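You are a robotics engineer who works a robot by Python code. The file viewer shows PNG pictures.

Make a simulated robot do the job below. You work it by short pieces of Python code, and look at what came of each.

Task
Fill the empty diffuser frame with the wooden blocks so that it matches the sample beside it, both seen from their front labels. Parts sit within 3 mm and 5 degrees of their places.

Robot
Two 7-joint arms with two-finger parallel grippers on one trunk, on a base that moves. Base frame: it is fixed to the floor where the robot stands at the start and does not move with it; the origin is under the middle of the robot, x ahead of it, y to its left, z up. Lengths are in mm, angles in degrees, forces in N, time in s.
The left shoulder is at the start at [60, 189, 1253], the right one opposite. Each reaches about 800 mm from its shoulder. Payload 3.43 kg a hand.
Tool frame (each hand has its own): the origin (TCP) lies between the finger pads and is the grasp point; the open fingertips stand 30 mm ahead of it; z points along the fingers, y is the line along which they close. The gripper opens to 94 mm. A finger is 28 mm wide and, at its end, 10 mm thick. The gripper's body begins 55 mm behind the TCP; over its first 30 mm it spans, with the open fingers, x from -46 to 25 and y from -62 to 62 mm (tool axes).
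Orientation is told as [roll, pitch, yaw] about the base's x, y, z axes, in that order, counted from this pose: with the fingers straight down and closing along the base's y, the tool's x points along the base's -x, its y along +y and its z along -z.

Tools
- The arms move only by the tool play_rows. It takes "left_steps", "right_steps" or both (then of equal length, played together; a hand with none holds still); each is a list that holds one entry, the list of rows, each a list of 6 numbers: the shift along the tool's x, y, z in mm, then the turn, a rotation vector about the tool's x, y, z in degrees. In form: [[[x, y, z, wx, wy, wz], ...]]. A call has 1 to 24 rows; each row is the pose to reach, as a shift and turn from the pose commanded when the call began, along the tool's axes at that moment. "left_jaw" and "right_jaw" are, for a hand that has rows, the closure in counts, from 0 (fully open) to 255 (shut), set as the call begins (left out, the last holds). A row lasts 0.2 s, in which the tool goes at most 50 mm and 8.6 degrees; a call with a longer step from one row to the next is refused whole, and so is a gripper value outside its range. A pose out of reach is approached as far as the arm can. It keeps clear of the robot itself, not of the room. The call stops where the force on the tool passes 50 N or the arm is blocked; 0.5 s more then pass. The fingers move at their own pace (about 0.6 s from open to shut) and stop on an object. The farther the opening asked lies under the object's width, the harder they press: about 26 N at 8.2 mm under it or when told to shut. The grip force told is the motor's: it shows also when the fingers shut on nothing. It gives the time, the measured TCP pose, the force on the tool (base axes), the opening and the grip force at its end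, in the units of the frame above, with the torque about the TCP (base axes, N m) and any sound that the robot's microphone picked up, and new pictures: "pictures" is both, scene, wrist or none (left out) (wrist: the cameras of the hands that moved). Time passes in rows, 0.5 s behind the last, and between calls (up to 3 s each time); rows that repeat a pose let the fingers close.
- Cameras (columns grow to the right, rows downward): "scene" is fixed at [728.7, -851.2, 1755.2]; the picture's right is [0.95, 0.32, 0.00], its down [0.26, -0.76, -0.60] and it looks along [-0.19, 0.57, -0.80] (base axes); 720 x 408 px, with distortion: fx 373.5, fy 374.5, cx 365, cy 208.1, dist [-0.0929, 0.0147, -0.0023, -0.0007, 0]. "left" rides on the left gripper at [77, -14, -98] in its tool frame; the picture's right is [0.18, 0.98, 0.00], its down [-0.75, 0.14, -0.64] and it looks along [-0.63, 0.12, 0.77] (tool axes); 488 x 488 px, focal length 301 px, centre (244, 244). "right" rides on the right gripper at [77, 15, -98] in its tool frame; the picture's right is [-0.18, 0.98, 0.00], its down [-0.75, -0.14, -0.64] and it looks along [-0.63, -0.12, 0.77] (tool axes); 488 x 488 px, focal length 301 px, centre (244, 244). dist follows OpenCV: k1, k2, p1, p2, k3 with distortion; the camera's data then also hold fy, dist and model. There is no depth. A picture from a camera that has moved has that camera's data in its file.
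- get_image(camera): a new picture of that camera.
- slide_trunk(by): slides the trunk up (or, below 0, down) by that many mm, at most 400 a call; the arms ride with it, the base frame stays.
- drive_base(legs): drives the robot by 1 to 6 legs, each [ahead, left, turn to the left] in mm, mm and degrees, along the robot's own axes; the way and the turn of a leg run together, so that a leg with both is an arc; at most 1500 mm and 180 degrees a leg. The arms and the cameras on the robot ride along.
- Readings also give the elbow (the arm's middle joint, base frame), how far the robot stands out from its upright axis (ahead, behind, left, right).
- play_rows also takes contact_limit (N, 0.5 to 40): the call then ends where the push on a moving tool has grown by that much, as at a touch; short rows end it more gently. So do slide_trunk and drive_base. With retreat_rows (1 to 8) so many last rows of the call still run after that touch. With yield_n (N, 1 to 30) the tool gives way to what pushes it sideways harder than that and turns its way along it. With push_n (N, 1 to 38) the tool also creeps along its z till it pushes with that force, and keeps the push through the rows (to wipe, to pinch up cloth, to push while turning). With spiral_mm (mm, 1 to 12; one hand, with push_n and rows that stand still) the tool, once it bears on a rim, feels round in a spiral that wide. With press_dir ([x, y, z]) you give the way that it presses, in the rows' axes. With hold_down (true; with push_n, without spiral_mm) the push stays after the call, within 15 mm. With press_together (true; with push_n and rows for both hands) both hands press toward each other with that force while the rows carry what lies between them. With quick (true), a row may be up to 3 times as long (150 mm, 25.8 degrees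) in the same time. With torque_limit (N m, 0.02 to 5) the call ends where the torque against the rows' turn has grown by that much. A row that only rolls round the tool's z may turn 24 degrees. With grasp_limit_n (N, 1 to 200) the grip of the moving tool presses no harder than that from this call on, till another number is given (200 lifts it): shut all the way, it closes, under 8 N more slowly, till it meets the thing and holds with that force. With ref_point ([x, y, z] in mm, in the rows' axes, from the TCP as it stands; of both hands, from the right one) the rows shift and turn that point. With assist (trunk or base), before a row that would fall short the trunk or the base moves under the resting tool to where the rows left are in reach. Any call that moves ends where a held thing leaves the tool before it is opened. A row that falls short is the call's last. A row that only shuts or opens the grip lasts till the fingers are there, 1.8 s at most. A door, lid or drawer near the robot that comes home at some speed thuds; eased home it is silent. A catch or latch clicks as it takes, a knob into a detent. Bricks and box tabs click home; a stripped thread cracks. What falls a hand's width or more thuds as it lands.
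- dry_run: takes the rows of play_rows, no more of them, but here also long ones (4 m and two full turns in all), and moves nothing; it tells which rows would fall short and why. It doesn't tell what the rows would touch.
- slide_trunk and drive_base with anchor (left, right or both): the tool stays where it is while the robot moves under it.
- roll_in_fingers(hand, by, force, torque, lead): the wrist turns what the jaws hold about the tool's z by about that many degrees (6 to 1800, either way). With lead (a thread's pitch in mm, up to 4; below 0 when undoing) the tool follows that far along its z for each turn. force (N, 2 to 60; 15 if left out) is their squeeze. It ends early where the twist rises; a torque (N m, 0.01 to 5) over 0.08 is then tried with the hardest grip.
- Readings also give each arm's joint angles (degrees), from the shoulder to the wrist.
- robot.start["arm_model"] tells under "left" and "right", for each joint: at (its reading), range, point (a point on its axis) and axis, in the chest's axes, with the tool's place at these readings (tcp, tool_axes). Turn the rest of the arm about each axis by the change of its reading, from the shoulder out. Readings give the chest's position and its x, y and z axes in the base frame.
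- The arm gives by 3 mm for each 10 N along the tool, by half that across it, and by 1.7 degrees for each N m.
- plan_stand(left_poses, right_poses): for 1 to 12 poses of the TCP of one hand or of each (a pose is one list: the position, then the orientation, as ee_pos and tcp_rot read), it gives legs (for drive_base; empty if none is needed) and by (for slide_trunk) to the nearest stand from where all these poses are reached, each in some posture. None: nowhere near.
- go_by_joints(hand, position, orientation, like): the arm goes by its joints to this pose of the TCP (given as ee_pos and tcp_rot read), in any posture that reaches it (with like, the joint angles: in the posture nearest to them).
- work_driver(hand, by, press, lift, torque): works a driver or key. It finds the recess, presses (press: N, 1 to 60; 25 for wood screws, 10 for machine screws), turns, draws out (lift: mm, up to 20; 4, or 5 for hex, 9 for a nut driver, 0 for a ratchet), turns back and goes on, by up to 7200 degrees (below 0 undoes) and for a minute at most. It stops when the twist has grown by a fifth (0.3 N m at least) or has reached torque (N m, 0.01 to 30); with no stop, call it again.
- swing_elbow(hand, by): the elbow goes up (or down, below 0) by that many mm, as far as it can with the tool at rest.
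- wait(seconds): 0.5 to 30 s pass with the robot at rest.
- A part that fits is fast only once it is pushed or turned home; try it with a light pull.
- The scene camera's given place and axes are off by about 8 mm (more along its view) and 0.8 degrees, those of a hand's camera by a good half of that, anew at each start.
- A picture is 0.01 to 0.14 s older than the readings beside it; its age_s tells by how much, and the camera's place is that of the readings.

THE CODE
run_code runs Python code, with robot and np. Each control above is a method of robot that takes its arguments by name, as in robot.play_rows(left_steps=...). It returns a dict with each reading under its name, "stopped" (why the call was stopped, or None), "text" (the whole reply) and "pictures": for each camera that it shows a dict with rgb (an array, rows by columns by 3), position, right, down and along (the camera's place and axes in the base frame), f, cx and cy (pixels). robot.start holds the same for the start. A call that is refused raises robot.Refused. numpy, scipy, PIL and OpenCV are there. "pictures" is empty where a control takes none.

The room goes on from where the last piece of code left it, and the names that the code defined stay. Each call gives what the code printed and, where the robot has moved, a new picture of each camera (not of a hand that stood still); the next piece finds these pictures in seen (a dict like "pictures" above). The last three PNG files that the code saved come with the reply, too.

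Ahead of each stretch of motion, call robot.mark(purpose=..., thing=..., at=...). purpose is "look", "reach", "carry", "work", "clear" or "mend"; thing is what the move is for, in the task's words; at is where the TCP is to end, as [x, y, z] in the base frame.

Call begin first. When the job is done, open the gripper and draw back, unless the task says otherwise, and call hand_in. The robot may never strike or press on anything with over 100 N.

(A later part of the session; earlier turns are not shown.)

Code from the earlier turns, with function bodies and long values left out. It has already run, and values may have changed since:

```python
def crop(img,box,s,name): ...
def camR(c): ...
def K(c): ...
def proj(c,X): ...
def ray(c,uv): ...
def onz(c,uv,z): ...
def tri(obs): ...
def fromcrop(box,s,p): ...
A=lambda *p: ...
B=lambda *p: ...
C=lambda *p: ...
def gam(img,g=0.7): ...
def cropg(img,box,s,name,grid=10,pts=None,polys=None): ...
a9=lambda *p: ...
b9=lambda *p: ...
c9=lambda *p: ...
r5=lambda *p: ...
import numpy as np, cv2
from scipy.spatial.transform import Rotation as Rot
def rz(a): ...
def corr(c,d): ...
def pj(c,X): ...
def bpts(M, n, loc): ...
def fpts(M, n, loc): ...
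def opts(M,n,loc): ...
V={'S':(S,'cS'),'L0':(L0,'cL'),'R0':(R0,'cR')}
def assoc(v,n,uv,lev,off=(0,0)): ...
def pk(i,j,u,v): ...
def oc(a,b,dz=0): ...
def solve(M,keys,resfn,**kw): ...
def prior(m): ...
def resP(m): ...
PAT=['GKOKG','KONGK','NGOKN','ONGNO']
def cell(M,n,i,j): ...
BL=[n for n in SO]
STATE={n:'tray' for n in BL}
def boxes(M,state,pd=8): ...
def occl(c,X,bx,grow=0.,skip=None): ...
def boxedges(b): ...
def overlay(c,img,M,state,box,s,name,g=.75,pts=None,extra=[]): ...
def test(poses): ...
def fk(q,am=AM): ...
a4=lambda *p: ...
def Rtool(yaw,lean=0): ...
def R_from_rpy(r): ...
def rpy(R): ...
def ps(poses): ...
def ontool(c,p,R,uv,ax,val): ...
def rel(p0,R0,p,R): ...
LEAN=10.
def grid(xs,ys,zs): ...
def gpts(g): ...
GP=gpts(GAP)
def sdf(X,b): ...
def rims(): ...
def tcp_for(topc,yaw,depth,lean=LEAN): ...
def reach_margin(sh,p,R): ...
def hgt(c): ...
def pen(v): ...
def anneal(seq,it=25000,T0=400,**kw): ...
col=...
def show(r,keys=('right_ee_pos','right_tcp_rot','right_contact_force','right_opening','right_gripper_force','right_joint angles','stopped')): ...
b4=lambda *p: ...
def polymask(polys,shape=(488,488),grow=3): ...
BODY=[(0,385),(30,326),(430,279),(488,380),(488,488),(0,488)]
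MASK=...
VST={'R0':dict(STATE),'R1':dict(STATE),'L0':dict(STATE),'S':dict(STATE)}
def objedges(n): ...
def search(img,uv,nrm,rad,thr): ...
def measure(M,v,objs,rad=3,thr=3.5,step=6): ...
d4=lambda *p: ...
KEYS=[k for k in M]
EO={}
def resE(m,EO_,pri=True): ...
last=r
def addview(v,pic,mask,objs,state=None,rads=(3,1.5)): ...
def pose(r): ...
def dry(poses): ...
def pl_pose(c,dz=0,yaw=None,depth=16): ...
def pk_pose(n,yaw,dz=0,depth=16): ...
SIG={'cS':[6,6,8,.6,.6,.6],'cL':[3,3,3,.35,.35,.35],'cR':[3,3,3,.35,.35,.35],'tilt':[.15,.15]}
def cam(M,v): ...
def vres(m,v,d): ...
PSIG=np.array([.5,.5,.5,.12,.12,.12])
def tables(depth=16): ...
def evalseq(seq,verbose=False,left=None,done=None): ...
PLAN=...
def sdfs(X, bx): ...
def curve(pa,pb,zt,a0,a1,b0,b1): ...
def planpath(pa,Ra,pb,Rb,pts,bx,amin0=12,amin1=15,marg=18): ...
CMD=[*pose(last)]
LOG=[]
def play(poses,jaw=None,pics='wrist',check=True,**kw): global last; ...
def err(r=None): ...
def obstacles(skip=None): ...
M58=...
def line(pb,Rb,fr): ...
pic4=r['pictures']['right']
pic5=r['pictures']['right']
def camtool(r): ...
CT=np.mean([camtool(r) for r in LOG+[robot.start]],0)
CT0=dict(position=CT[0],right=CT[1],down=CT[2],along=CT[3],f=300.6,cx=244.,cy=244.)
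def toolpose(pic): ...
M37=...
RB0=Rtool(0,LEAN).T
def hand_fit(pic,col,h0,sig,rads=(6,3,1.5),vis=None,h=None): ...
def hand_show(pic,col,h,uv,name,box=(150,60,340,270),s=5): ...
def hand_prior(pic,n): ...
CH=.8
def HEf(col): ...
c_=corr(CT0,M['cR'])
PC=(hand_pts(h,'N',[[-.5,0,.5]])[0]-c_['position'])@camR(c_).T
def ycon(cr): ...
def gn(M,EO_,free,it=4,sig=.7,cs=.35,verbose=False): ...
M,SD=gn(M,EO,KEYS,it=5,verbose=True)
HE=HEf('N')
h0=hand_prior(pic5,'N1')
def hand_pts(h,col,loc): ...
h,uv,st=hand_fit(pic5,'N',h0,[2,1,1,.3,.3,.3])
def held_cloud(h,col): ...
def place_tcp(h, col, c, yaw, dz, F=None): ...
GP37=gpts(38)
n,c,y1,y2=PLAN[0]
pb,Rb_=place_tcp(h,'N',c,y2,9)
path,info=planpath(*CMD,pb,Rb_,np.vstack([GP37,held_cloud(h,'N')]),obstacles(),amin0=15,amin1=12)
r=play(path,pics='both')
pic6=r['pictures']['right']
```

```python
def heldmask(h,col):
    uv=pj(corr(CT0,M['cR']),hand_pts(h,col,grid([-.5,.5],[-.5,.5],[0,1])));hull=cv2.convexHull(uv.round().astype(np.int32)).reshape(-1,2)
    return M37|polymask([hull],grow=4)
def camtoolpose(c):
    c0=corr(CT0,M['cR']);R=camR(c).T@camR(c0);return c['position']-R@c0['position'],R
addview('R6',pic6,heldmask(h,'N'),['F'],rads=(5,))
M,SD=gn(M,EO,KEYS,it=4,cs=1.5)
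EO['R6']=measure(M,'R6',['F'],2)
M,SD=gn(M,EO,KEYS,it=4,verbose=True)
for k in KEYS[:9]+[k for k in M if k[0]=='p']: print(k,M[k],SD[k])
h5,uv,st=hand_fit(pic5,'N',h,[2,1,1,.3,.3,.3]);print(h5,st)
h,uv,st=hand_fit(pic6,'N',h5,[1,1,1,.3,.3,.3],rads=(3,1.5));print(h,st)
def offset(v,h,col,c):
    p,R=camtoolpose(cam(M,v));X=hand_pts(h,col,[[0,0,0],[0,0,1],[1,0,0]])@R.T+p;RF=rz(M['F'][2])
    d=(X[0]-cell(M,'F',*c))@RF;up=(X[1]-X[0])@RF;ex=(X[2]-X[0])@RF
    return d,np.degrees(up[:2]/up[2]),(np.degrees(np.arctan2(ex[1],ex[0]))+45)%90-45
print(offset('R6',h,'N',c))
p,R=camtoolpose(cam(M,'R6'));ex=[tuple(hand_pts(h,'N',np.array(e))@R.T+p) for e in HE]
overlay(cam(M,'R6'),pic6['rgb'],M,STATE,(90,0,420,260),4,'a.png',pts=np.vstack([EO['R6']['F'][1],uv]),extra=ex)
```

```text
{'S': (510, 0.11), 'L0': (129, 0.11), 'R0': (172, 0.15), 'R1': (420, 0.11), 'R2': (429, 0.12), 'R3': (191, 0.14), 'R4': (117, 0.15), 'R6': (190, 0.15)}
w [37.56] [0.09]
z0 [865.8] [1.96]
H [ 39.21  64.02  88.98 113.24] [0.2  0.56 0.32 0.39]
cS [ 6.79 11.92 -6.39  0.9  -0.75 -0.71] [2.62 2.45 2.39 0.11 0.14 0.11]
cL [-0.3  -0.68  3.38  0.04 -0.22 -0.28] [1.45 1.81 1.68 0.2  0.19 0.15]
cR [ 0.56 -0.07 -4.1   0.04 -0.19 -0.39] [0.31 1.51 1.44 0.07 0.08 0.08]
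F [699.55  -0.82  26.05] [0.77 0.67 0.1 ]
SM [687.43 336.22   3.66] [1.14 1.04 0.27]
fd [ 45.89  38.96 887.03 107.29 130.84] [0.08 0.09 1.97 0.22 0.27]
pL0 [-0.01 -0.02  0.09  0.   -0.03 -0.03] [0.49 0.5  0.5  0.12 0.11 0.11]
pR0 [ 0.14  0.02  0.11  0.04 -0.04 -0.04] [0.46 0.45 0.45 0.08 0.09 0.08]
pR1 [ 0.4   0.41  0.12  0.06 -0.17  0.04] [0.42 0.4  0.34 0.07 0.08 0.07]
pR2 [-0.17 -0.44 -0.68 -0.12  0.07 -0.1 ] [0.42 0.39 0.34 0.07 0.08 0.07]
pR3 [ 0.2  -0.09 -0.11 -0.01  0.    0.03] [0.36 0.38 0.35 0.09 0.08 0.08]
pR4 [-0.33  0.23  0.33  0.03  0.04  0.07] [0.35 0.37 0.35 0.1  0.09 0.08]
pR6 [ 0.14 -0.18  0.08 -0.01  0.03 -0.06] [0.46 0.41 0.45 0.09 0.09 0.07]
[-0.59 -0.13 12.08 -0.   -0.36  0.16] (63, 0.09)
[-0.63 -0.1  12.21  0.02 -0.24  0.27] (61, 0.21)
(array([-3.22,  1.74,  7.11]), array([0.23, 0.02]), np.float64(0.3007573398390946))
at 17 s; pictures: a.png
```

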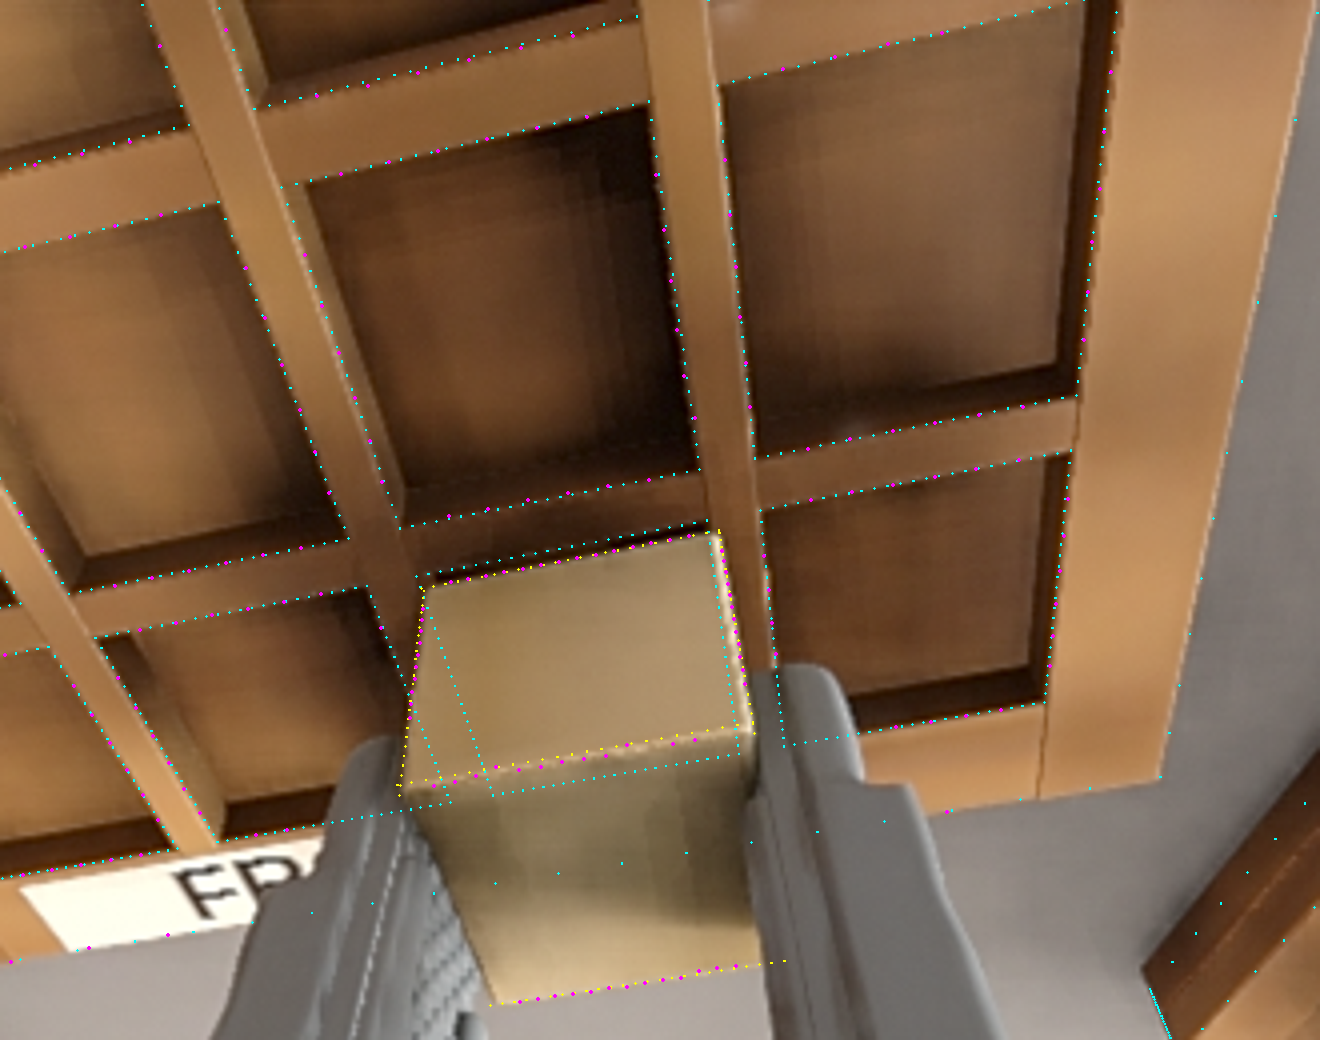

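```python
c6=cam(M,'R6');e4=lambda *p: fromcrop((90,0),4,p)
for uv_,l in [(e4(1029,665),pk(3,4,1,1)),(e4(1056,361),pk(2,4,1,1)),(e4(88,556),pk(2,2,1,-1))]:
    X=fpts(M,'F',l)[0];ds=np.arange(2,15,.1);k=np.linalg.norm(pj(c6,X-np.outer(ds,[0,0,1]))-uv_,axis=1);print('pocket depth',ds[k.argmin()],k.min())
def correct(off,dzto):
    d,tilt,yw=off;RF=rz(M['F'][2]);B=CMD[0]+CMD[1]@hand_pts(h,col,[[0,0,0]])[0]
    dR=Rot.from_rotvec(RF@np.array([tilt[1],-tilt[0],-yw]),degrees=True).as_matrix()
    B2=B+RF@np.array([-d[0],-d[1],dzto-d[2]]);R2=dR@CMD[1]
    return B2-R2@hand_pts(h,col,[[0,0,0]])[0],R2
col='N';off=offset('R6',h,col,c);pb,Rb_=correct(off,2.5)
r=play(line(pb,Rb_,[.6,1]));show(r);print(err(),r['clock'])
pic7=r['pictures']['right']
addview('R7',pic7,heldmask(h,'N'),['F'],rads=(3,))
M,SD=gn(M,EO,KEYS,it=3);EO['R7']=measure(M,'R7',['F'],1.5);M,SD=gn(M,EO,KEYS,it=3)
h,uv,st=hand_fit(pic7,'N',h,[1,1,1,.3,.3,.3],rads=(3,1.5));print(h,st,M['pR7'])
print(offset('R7',h,'N',c))
p,R=camtoolpose(cam(M,'R7'));ex=[tuple(hand_pts(h,'N',np.array(e))@R.T+p) for e in HE]
cropg(gam(pic7['rgb'],.6),(160,90,310,210),8,'a.png')
```

```text
pocket depth 9.400000000000006 0.12741860019924792
pocket depth 9.600000000000007 0.2864812852834678
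pocket depth 9.700000000000006 0.21334813946969647
{'ee_pos': [738.2, 68.7, 940.1], 'tcp_rot': [0.0, -10.0, 25.6], 'contact_force': [0.2, -0.3, 0.1], 'opening': 36.9, 'gripper_force': 26.1, 'joint angles': [25.9, 79.8, -15.9, 71.8, -3.9, 34.0, 14.6], 'stopped': None}
[-2.92 -1.97 -2.2  -0.03 -0.05 -0.18] 18.1
[-0.76 -0.1  12.05  0.03 -0.05  0.33] (63, 0.17) [ 0.1   0.46 -0.93  0.04  0.07  0.03]
(array([-0.85, -0.49,  2.22]), array([ 0.04, -0.1 ]), np.float64(-0.06783239463221236))
at 18 s; pictures: scene, right, a.png
```

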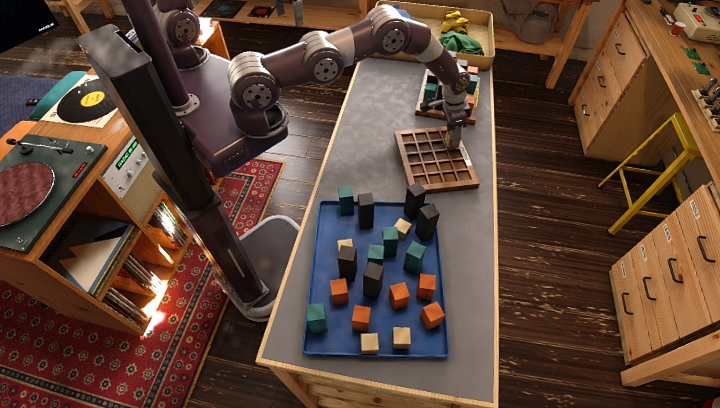

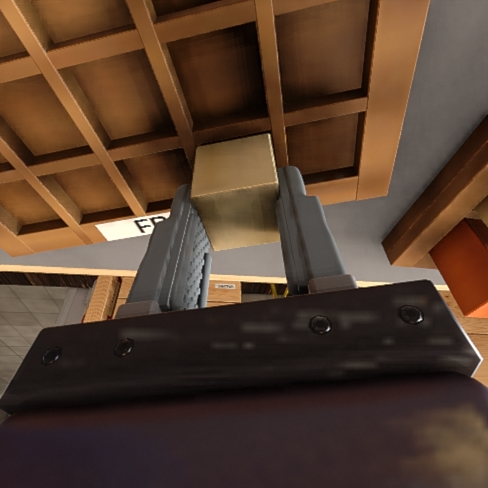

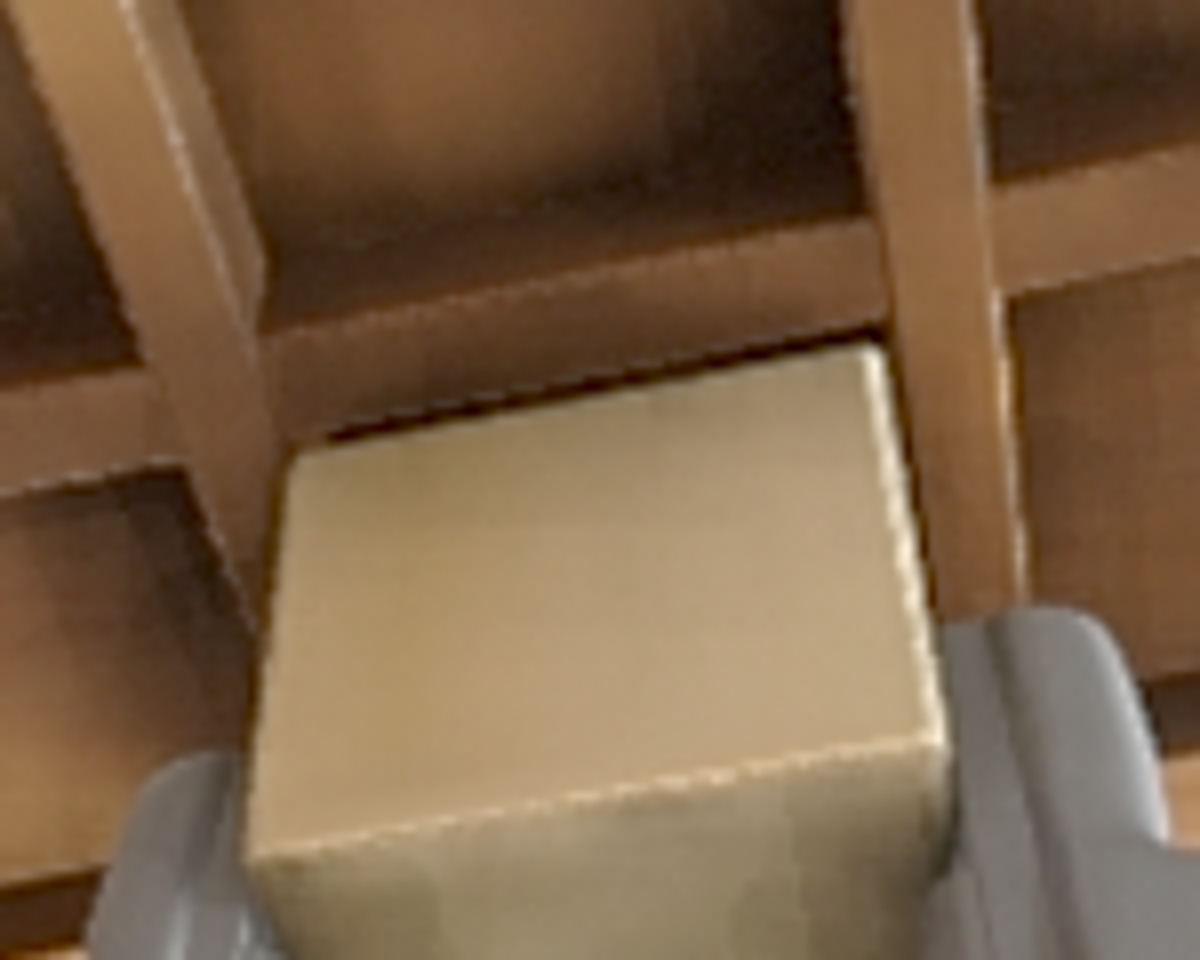

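```python
PD=9.6
def insert(off,lim=6,extra=1.0):
    d=off[0];z=d[2];zs=[]
    z1=max(1.5,z-4) if z>2.5 else z-.7
    zs=[z1]
    if z1>2.5: zs.append(1.2)
    zs+=[-1.5,-5,-8,-PD-extra]
    poses=[correct(off,zz) for zz in zs]
    return play(poses,contact_limit=lim,check=False)
off=offset('R7',h,col,c)
r=insert(off);show(r);print(err(),r['clock'],r['text'][-300:])
pic8=r['pictures']['right']
def local(v,pic,h,col,c,rads=(4,2,1.5),fitF=False):
    global M
    V[v]=(pic,'cR');MASK[v]=heldmask(h,col);VST[v]=dict(STATE);M['p'+v]=np.zeros(6)
    for rad in rads:
        EO[v]=measure(M,v,['F'],rad);M,_=gn(M,{v:EO[v]},[],it=3,cs=rad*.25)
    r0=vres(M,v,EO[v]);return len(r0),round(float(np.median(np.abs(r0))),2),M['p'+v]
print(local('R8',pic8,h,col,c))
h8,uv,st=hand_fit(pic8,'N',h,[1,1,1,.3,.3,.3],rads=(2,1.5));print(h8,st)
print(offset('R8',h,'N',c))
cropg(gam(pic8['rgb'],.6),(160,90,310,210),8,'a.png')
```

```text
{'ee_pos': [739.8, 70.4, 928.9], 'tcp_rot': [0.0, -9.9, 25.7], 'contact_force': [-1.0, -0.9, 0.7], 'opening': 36.9, 'gripper_force': 25.8, 'joint angles': [25.9, 81.8, -15.6, 69.5, -3.9, 34.0, 14.5], 'stopped': None}
[-1.8  -1.14 -0.58 -0.    0.11 -0.15] 19.5 s z of: [150.0, -180.0]
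trunk travel left (down, up): [-825.0, 165.0]
robot x, y, heading: [75.5, -238.9, 63.3]
stands out: [618.0, 248.0, 264.0, 499.0]
chest position: [90.5, -232.5, 1253.4]
chest axes: [[0.4532, 0.8914, -0.0103], [-0.8913, 0.4533, 0.0088], [0.0125, 0.0052, 0.9999]]
stops so far: 1
(164, 0.15, array([-0.16, -0.21, -0.67, -0.08,  0.05, -0.02]))
[-1.5  -0.15 12.64  0.09  0.13  0.33] (62, 0.27)
(array([ 0.24, -0.03, -9.99]), array([0.12, 0.02]), np.float64(-0.05277970383185959))
at 20 s; pictures: scene, right, a.png
```

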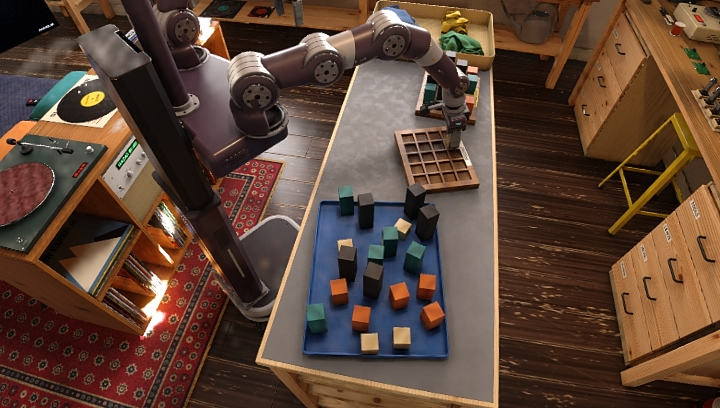

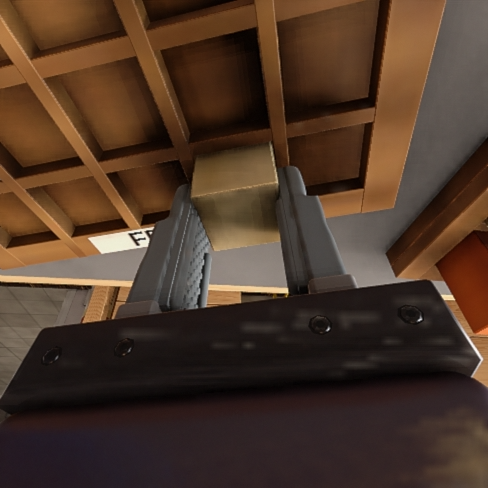

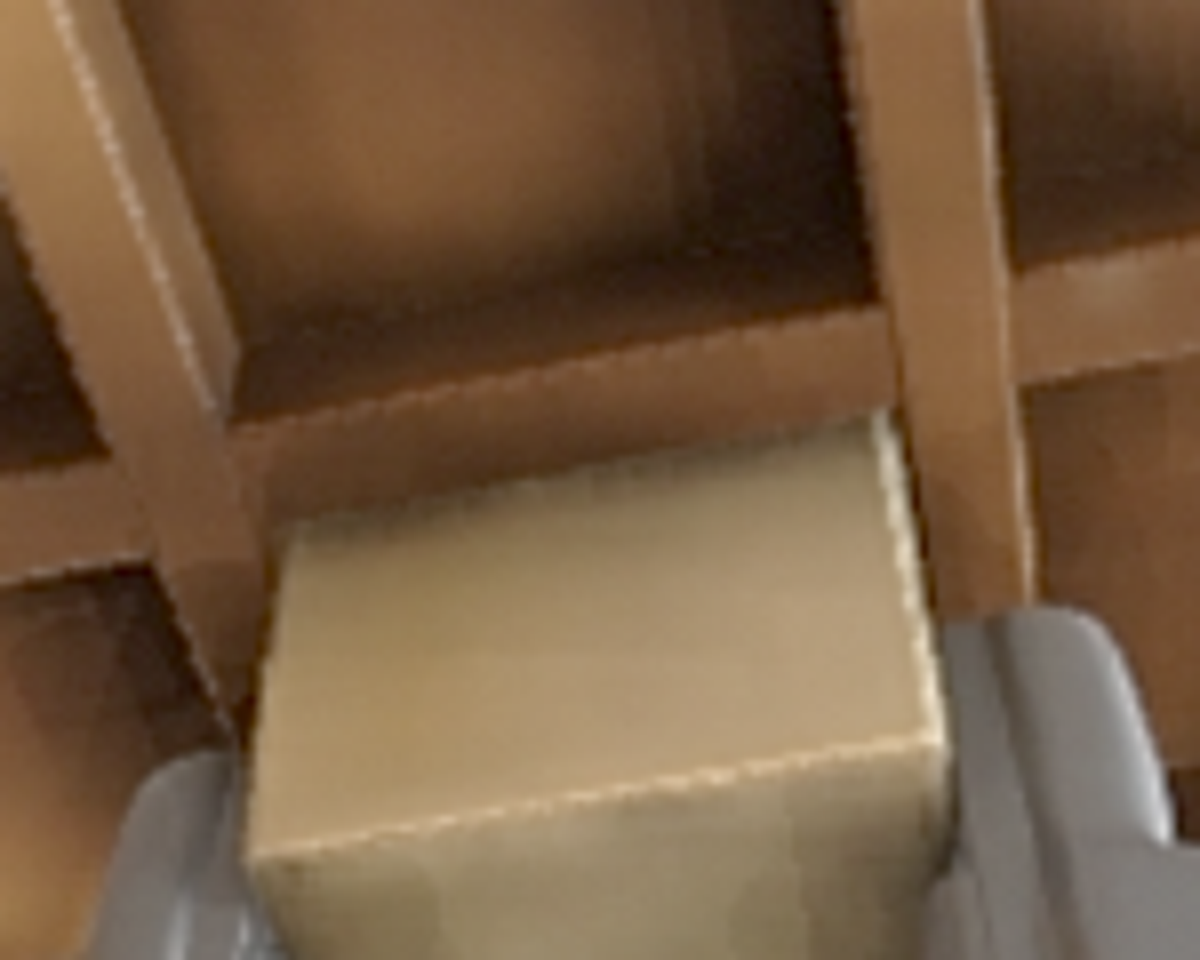

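```python
PD=10.
ERRS=[err(x) for x in [last]];BIAS=np.array([-2.3,-1.1,-1.5,0,.1,-.05])
def biased(p,R): return p-BIAS[:3],Rot.from_rotvec(-BIAS[3:],degrees=True).as_matrix()@R
def updbias(a=.35):
    global BIAS
    BIAS=(1-a)*BIAS+a*err()
def pl_pose(c,dz=0,yaw=None,depth=16):
    yaw=M['F'][2] if yaw is None else M['F'][2]+90*np.round((yaw-M['F'][2])/90)
    return tcp_for([*cell(M,'F',*c)[:2],M['fd'][2]-PD+hgt(PAT[c[0]][c[1]])+dz],yaw,depth)
def clear(p,R,skip): 
    return min((sdf(GP@R.T+p,b),b[0]) for b in obstacles(skip))
def choose_depth(n,c,y1,y2):
    for d in range(24,14,-1):
        a=clear(*pk_pose(n,y1,0,d),n);b=clear(*pl_pose(c,0,y2,d),n)
        if min(a[0],b[0])>=7.5: break
    return d,a,b
def go(pb,Rb,pts,jaw=None,**kw):
    pa,Ra=CMD[0]+BIAS[:3],Rot.from_rotvec(BIAS[3:],degrees=True).as_matrix()@CMD[1]
    path,info=planpath(pa,Ra,pb,Rb,pts,obstacles(),**kw);print(info)
    r=play([biased(p,R) for p,R in path],jaw=jaw)
    if r['stopped']: raise RuntimeError(r['text'])
    print(' arrive',pose(r)[0]-pb,r['right_contact_force'],r['right_opening'],r['clock']);updbias();return r
NAME={'N':'pale','O':'orange','G':'green','K':'black'}
def release(k):
    n,c,_,_=PLAN[k];robot.mark(purpose='clear',thing=NAME[n[0]]+' wooden block',at=CMD[0].round().tolist())
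    r=play([tuple(CMD)],jaw=98);STATE[n]=c;print(' released',r['right_opening'],r['right_contact_force'],r['clock'])
    assert r['right_opening']>54
def approach(k):
    global DEPTH
    n,c,y1,y2=PLAN[k];DEPTH,a,b=choose_depth(n,c,y1,y2);print(k,n,c,'depth',DEPTH,a,b)
    pb,Rb=pk_pose(n,y1,0,DEPTH);robot.mark(purpose='reach',thing=NAME[n[0]]+' wooden block',at=pb.round().tolist())
    r=go(pb,Rb,GP,amin0=18,amin1=25)
    v='A%d'%k;addview(v,r['pictures']['right'],M58,[m for m in BL if STATE[m]=='tray'],rads=(4,));return v
def refit(v,objs):
    global M,SD
    M,SD=gn(M,EO,KEYS,it=2,cs=.8);EO[v]=measure(M,v,objs,1.8);M,SD=gn(M,EO,KEYS,it=2)
    r0=vres(M,v,EO[v]);print(' fit',v,len(r0),round(float(np.median(np.abs(r0))),2),M['p'+v])
release(0)
v=approach(1);refit(v,[m for m in BL if STATE[m]=='tray'])
for k in KEYS[:9]+['N3']: print(k,M[k],SD[k])
print(pose(last)[0]-pk_pose('N3',-63,0,DEPTH)[0])
overlay(cam(M,v),V[v][0]['rgb'],M,STATE,(0,0,488,340),2,'a.png')
```

```text
released 58.0 [-0.2, -0.9, 0.1] 20.2
1 N3 (2, 4) depth 17 (np.float64(7.83797783329861), 'K1') (np.float64(9.815067561184833), 'F')
{'n': 21, 'L': 652, 'par': [1038.08, 18.0, 25.0, 0.5, 0.25], 'ca': np.float64(-1.0), 'cb': np.float64(-0.3)}
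 arrive [ 0.37 -0.72  0.89] [1.4, 0.0, -1.0] 58.0 24.8
 fit A1 86 0.17 [ 0.01  0.29 -0.01  0.04  0.02  0.  ]
w [37.56] [0.08]
z0 [865.62] [1.93]
H [ 39.32  63.93  89.15 113.33] [0.18 0.53 0.29 0.37]
cS [ 7.24 11.61 -7.49  0.92 -0.76 -0.77] [2.41 2.35 2.21 0.11 0.13 0.1 ]
cL [ 0.39 -0.27  3.82  0.05 -0.23 -0.31] [1.39 1.76 1.57 0.2  0.19 0.15]
cR [ 0.79  0.53 -3.98  0.02 -0.12 -0.42] [0.24 1.4  1.29 0.06 0.07 0.07]
F [700.6   -0.26  26.  ] [0.45 0.35 0.08]
SM [688.65 337.37   3.61] [0.88 0.8  0.27]
fd [ 45.98  39.09 886.31 107.48 131.08] [0.07 0.07 1.94 0.18 0.23]
N3 [ 542.08 -408.66   26.34] [0.44 0.34 0.25]
[-0.03 -1.07  1.12]
at 25 s; pictures: scene, right, a.png
```

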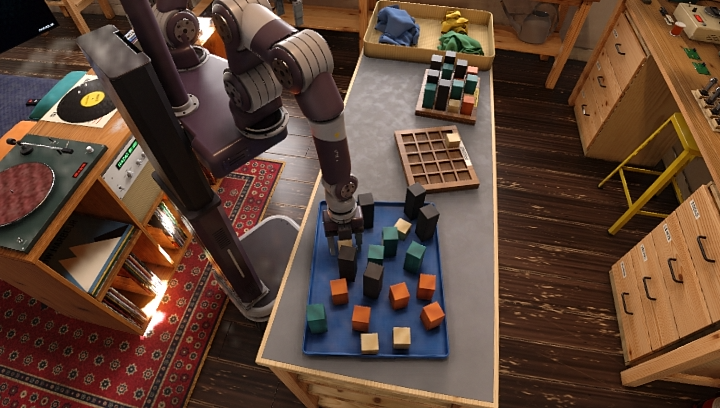

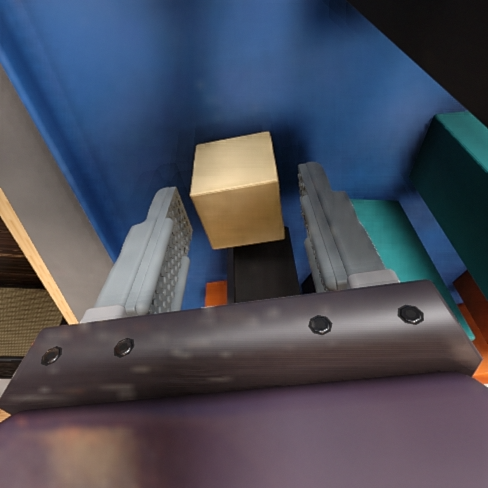

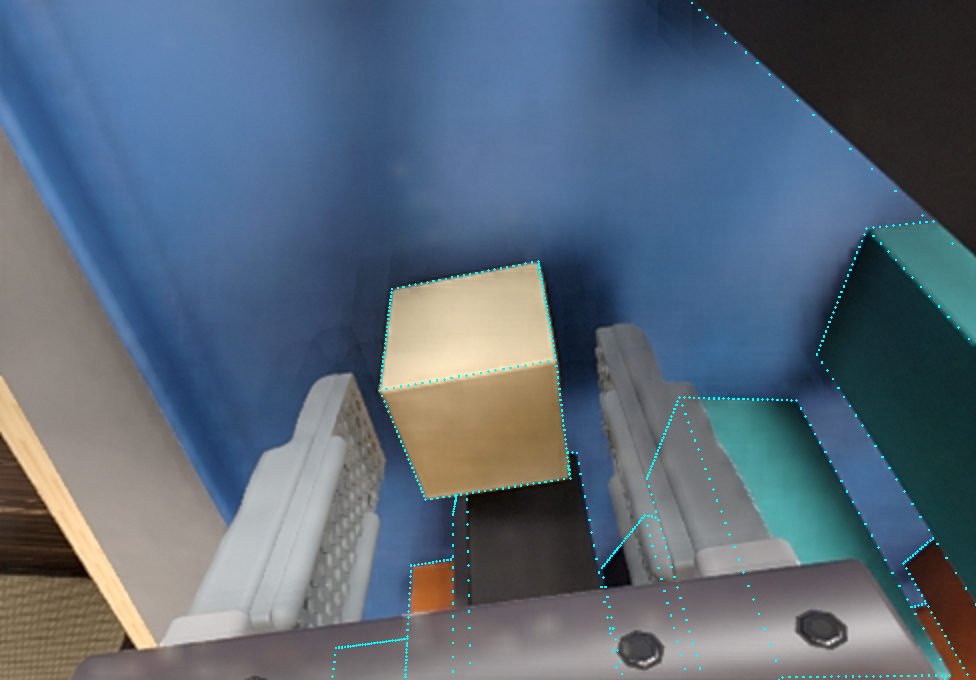

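```python
GPO=GP[~((np.abs(np.abs(GP[:,1])-18.5)<1e-6)&(GP[:,2]>-54))]
def approach(k):
    global DEPTH
    n,c,y1,y2=PLAN[k];DEPTH,a,b=choose_depth(n,c,y1,y2);print(k,n,c,'depth',DEPTH,np.round(a[0],1),a[1],np.round(b[0],1),b[1])
    pb,Rb=pk_pose(n,y1,0,DEPTH);robot.mark(purpose='reach',thing=NAME[n[0]]+' wooden block',at=pb.round().tolist())
    r=go(pb,Rb,GPO,amin0=18,amin1=25)
    v='A%d'%k;objs=[m for m in BL if STATE[m]=='tray'];addview(v,r['pictures']['right'],M58,objs,rads=(4,));refit(v,objs)
    pb,Rb=pk_pose(n,y1,0,DEPTH);p,R=camtoolpose(cam(M,v));d=(pb-p)@R;a=Rot.from_matrix(R.T@Rb).as_rotvec(degrees=True);print(' grasp offset',d,a)
    assert np.abs(d).max()<4.5 and np.abs(a).max()<5
    return v
def grip(k):
    global h,col,HE
    n,c,y1,y2=PLAN[k];col=n[0];HE=HEf(col)
    p,R=camtoolpose(cam(M,'A%d'%k));t=(np.r_[M[n][:2],M['z0'][0]+hgt(col)]-p)@R;up=RB0.T@(R.T@[0,0,1.]);h0=np.r_[t[0],0,t[2],0,np.degrees(up[0]),0]
    r=play([tuple(CMD)],jaw=255);pic=r['pictures']['right'];STATE[n]='hand'
    bx=obstacles();cw=corr(pic,M['cR']);pw,Rw=toolpose(pic)
    h,uv,st=hand_fit(pic,col,h0,[1.5,.4,.7,.25,.25,.3],rads=(4,2,1.5),vis=lambda X:~occl(cw,X@Rw.T+pw,bx,2))
    print(' grip',r['right_opening'],r['right_gripper_force'],h0,h,st);hand_show(pic,col,h,uv,'a.png',box=(150,20,340,270),s=3)
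    assert 35<r['right_opening']<38.5
def hover_fit(k,tag='H'):
    global h,OFF,HUV
    n,c,y1,y2=PLAN[k];pic=last['pictures']['right'];v=tag+str(k)
    lf=local(v,pic,h,col,c)
    cw=cam(M,v);pw,Rw=camtoolpose(cw);bx=obstacles()
    h2,HUV,st=hand_fit(pic,col,h,[.4,.3,.3,.2,.2,.2],rads=(2,1.5),vis=lambda X:~occl(cw,X@Rw.T+pw,bx,2))
    print(' frame fit',lf,'hand',h2-h,st);h=h2;OFF=offset(v,h,col,c);print(' offset',OFF)
    ex=[tuple(hand_pts(h,col,np.array(e))@Rw.T+pw) for e in HE]
    overlay(cw,pic['rgb'],M,STATE,(20,0,460,270),3,'b.png',pts=np.vstack([EO[v]['F'][1],HUV]),extra=ex,g=.65)
    return lf
def carry(k,dz=5):
    n,c,y1,y2=PLAN[k];pb,Rb=place_tcp(h,col,c,y2,dz)
    robot.mark(purpose='carry',thing=NAME[col]+' wooden block',at=(pb-[0,0,dz+PD]).round().tolist())
    go(pb,Rb,np.vstack([GP37,held_cloud(h,col)]),amin0=15,amin1=12)
    return hover_fit(k)
grip(1);carry(1)
```

```text
grip 36.9 26.2 [-0.41  0.   12.62  0.   -0.2   0.  ] [-0.48 -0.22 11.83  0.04 -0.15  0.06] (50, 0.21)
{'n': 21, 'L': 669, 'par': [1048.83, 15.0, 12.0, 0.12, 0.5], 'ca': np.float64(7.5), 'cb': np.float64(5.0)}
 arrive [-0.11  1.63 -0.4 ] [-0.1, 1.0, 0.4] 36.9 30.3
 frame fit (203, 0.09, array([ 0.15,  0.39, -0.67, -0.05, -0.06,  0.02])) hand [ 0.    0.06 -0.15  0.03  0.03  0.01] (59, 0.13)
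 offset (array([0.53, 0.76, 5.02]), array([0.07, 0.09]), np.float64(0.18509882325948723))
at 30 s; pictures: scene, right, a.png, b.png
```

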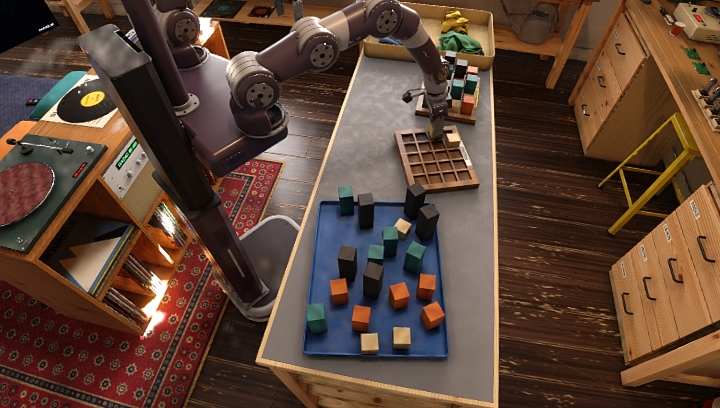

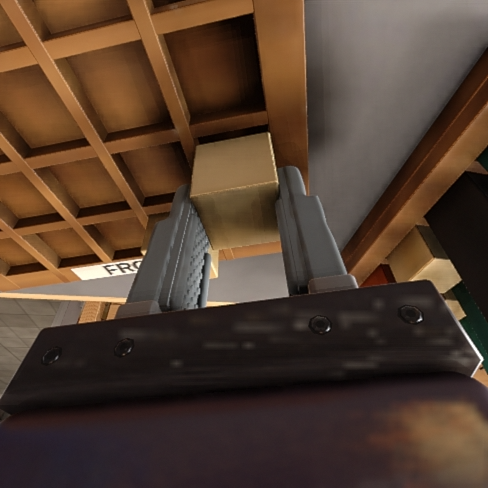

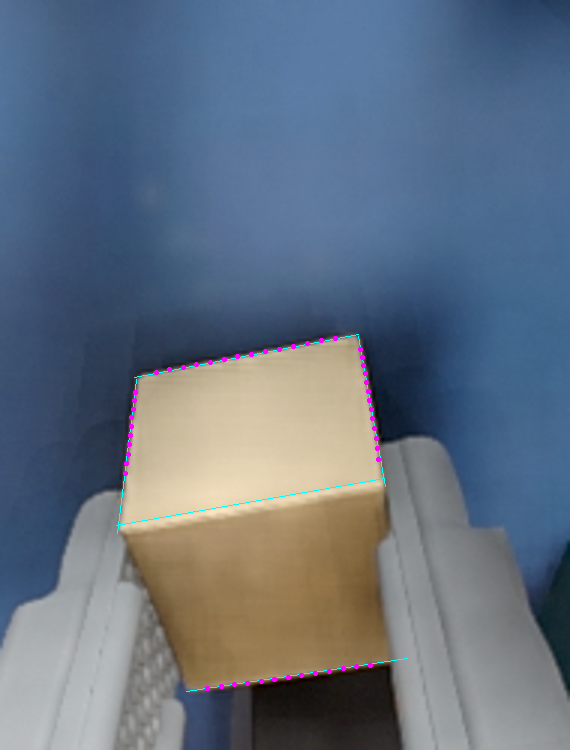

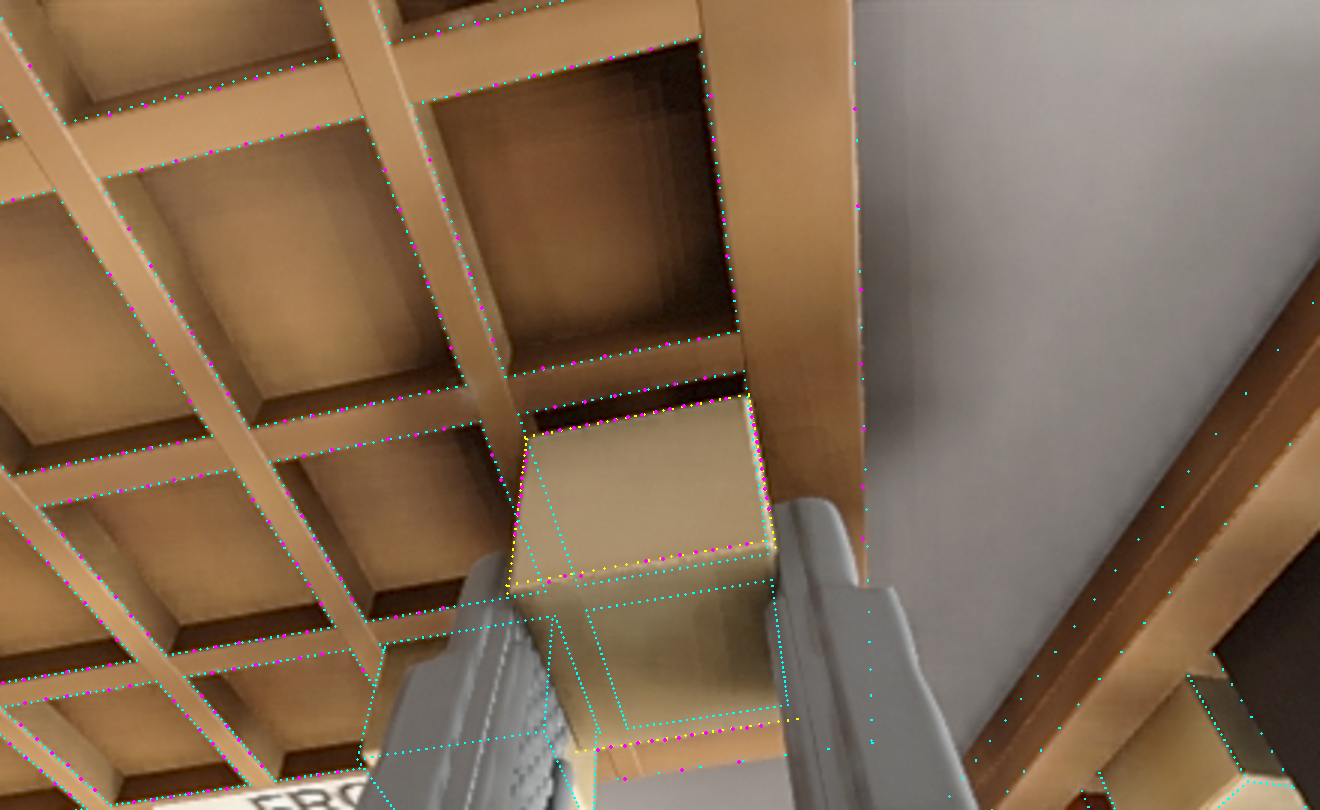

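```python
def seat(k,extra=1.0):
    n,c,y1,y2=PLAN[k];r=insert(OFF,extra=extra);pic=r['pictures']['right']
    lf=local('I%d'%k,pic,h,col,c);o=offset('I%d'%k,h,col,c);print(' seated',r['stopped'],r['right_contact_force'],lf,o)
    cropg(gam(pic['rgb'],.65),(130,0,370,260),3,'c.png')
    assert o[0][2]<-8.5
    return o
seat(1);release(1);v=approach(2)
```

```text
seated None [-1.2, -0.9, 3.2] (191, 0.17, array([ 0.47,  1.02, -0.3 , -0.01, -0.11, -0.03])) (array([ 0.06, -0.09, -9.68]), array([-0.02,  0.07]), np.float64(0.18984073686595337))
 released 57.9 [0.0, 0.4, -1.1] 32.4
2 N5 (1, 2) depth 15 7.0 K5 11.9 F
{'n': 23, 'L': 790, 'par': [1030.08, 18.0, 25.0, 0.5, 0.4], 'ca': np.float64(8.1), 'cb': np.float64(7.0)}
 arrive [-0.47 -0.45  0.52] [-0.5, 1.0, -0.4] 57.9 38.1
 fit A2 117 0.24 [-0.2   0.31 -0.24  0.06  0.04  0.05]
 grasp offset [ 0.56 -0.86 -0.51] [0.36 0.08 1.18]
at 38 s; pictures: scene, right, c.png
```

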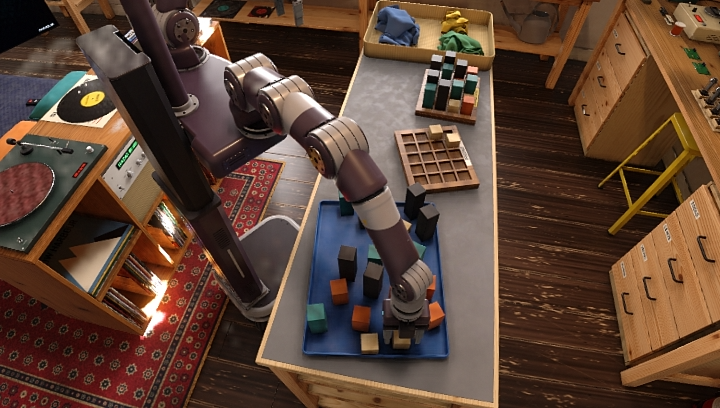

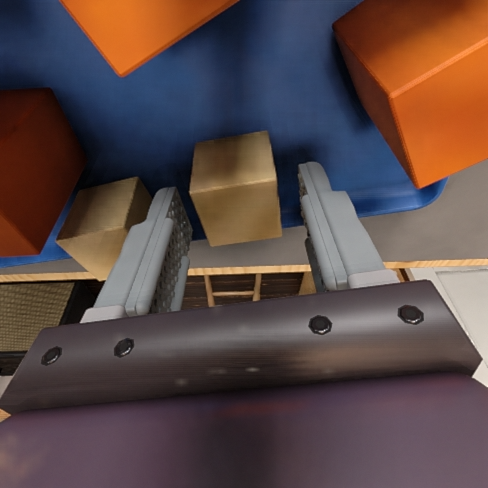

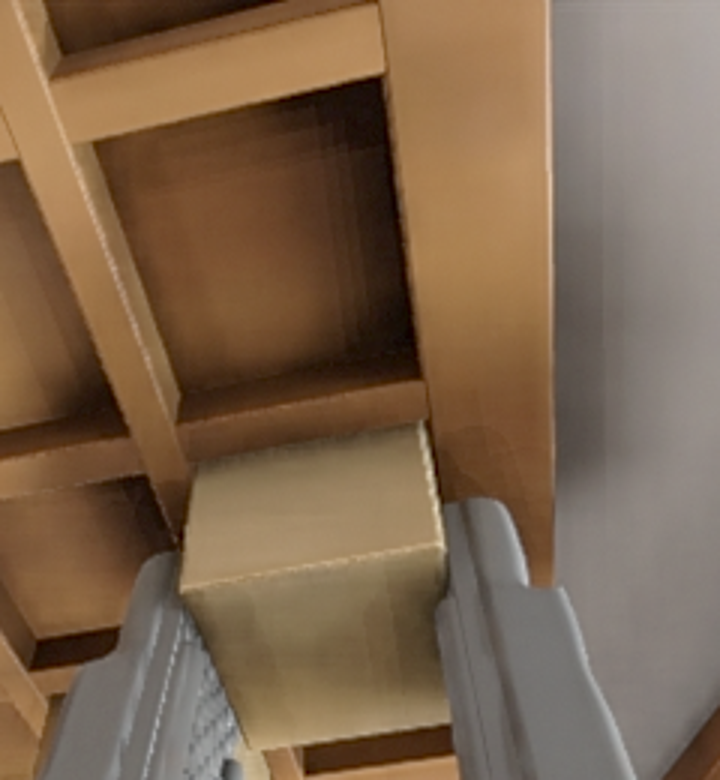

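```python
grip(2);carry(2)
```

```text
grip 37.3 25.9 [-0.72  0.   14.49  0.    0.08  0.  ] [-0.63 -0.27 14.29  0.05  0.09 -0.01] (55, 0.1)
{'n': 22, 'L': 708, 'par': [1059.17, 15.0, 12.0, 0.5, 0.5], 'ca': np.float64(7.1), 'cb': np.float64(5.0)}
 arrive [ 1.24  1.   -0.33] [0.8, 0.1, -0.6] 37.3 44.1
 frame fit (267, 0.15, array([-0.69, -0.54,  0.15, -0.03,  0.09, -0.  ])) hand [ 0.12  0.11 -0.35  0.03  0.16 -0.04] (66, 0.23)
 offset (array([1.06, 0.49, 5.06]), array([-0.03,  0.01]), np.float64(0.05114432903359756))
at 44 s; pictures: scene, right, a.png, b.png
```

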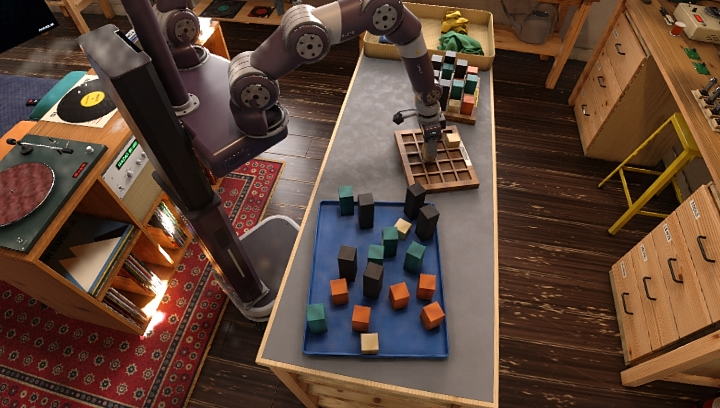

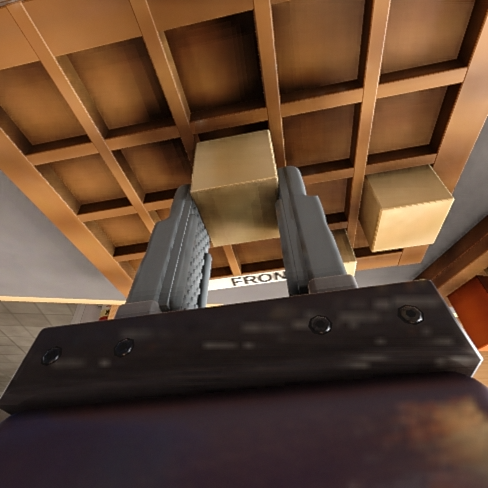

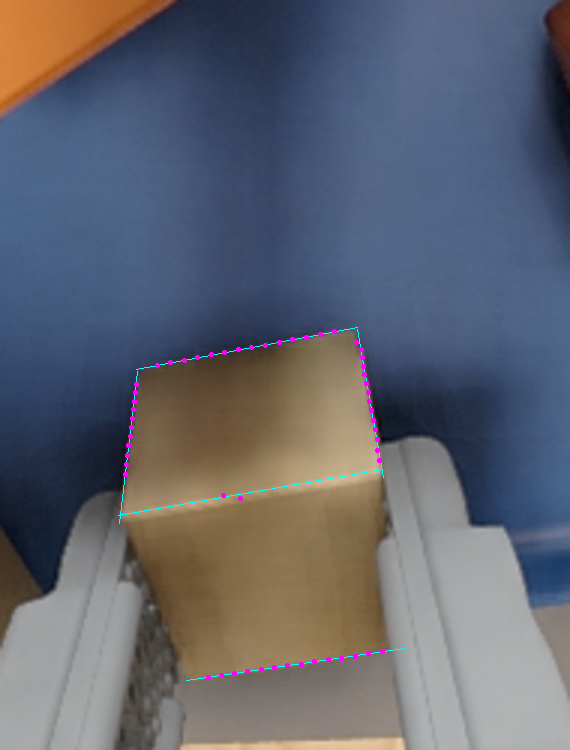

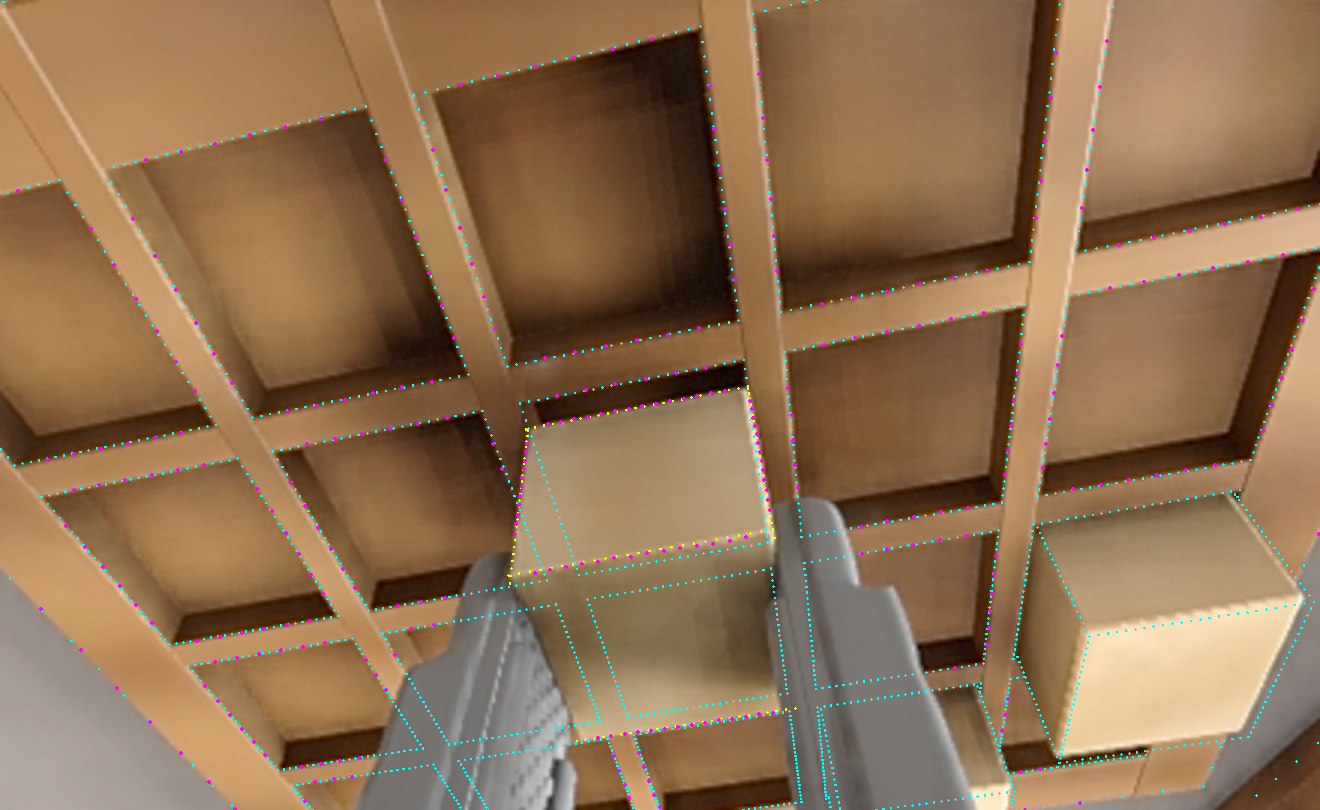

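```python
boxes.__defaults__=(9.8,);PD=9.8
seat(2);release(2);approach(3);grip(3);carry(3)
```

```text
seated None [0.0, 0.7, 1.3] (247, 0.17, array([-0.72,  0.53,  0.11,  0.05,  0.07,  0.01])) (array([  0.2 ,  -0.26, -10.19]), array([-0.1 , -0.03]), np.float64(0.03433584752415442))
 released 57.9 [0.3, 0.8, 0.5] 46.2
3 O4 (3, 4) depth 15 28.7 O3 7.4 N1
{'n': 19, 'L': 627, 'par': [1030.08, 18.0, 25.0, 0.4, 0.4], 'ca': np.float64(10.1), 'cb': np.float64(10.2)}
 arrive [-0.49 -1.05  0.24] [0.6, 0.5, 0.3] 57.9 50.3
 fit A3 88 0.23 [ 0.36 -0.48 -0.34 -0.03 -0.02 -0.04]
 grasp offset [ 1.52  0.42 -0.52] [ 0.32 -0.09  0.82]
 grip 37.1 26.3 [ 0.19  0.   14.47  0.   -0.09  0.  ] [-0.36 -0.39 14.74 -0.26 -0.08  0.21] (57, 0.15)
{'n': 22, 'L': 767, 'par': [1075.78, 15.0, 12.0, 0.25, 0.5], 'ca': np.float64(5.6), 'cb': np.float64(5.0)}
 arrive [0.16 0.44 1.7 ] [-0.1, 0.2, -0.5] 37.1 56.1
 frame fit (99, 0.12, array([ 0.31, -0.05,  0.16,  0.01, -0.11,  0.02])) hand [ 0.07  0.06  0.05 -0.02 -0.01  0.01] (45, 0.08)
 offset (array([0.18, 1.  , 4.94]), array([0.22, 0.02]), np.float64(0.24783525033198828))
at 56 s; pictures: scene, right, c.png, a.png, b.png
```

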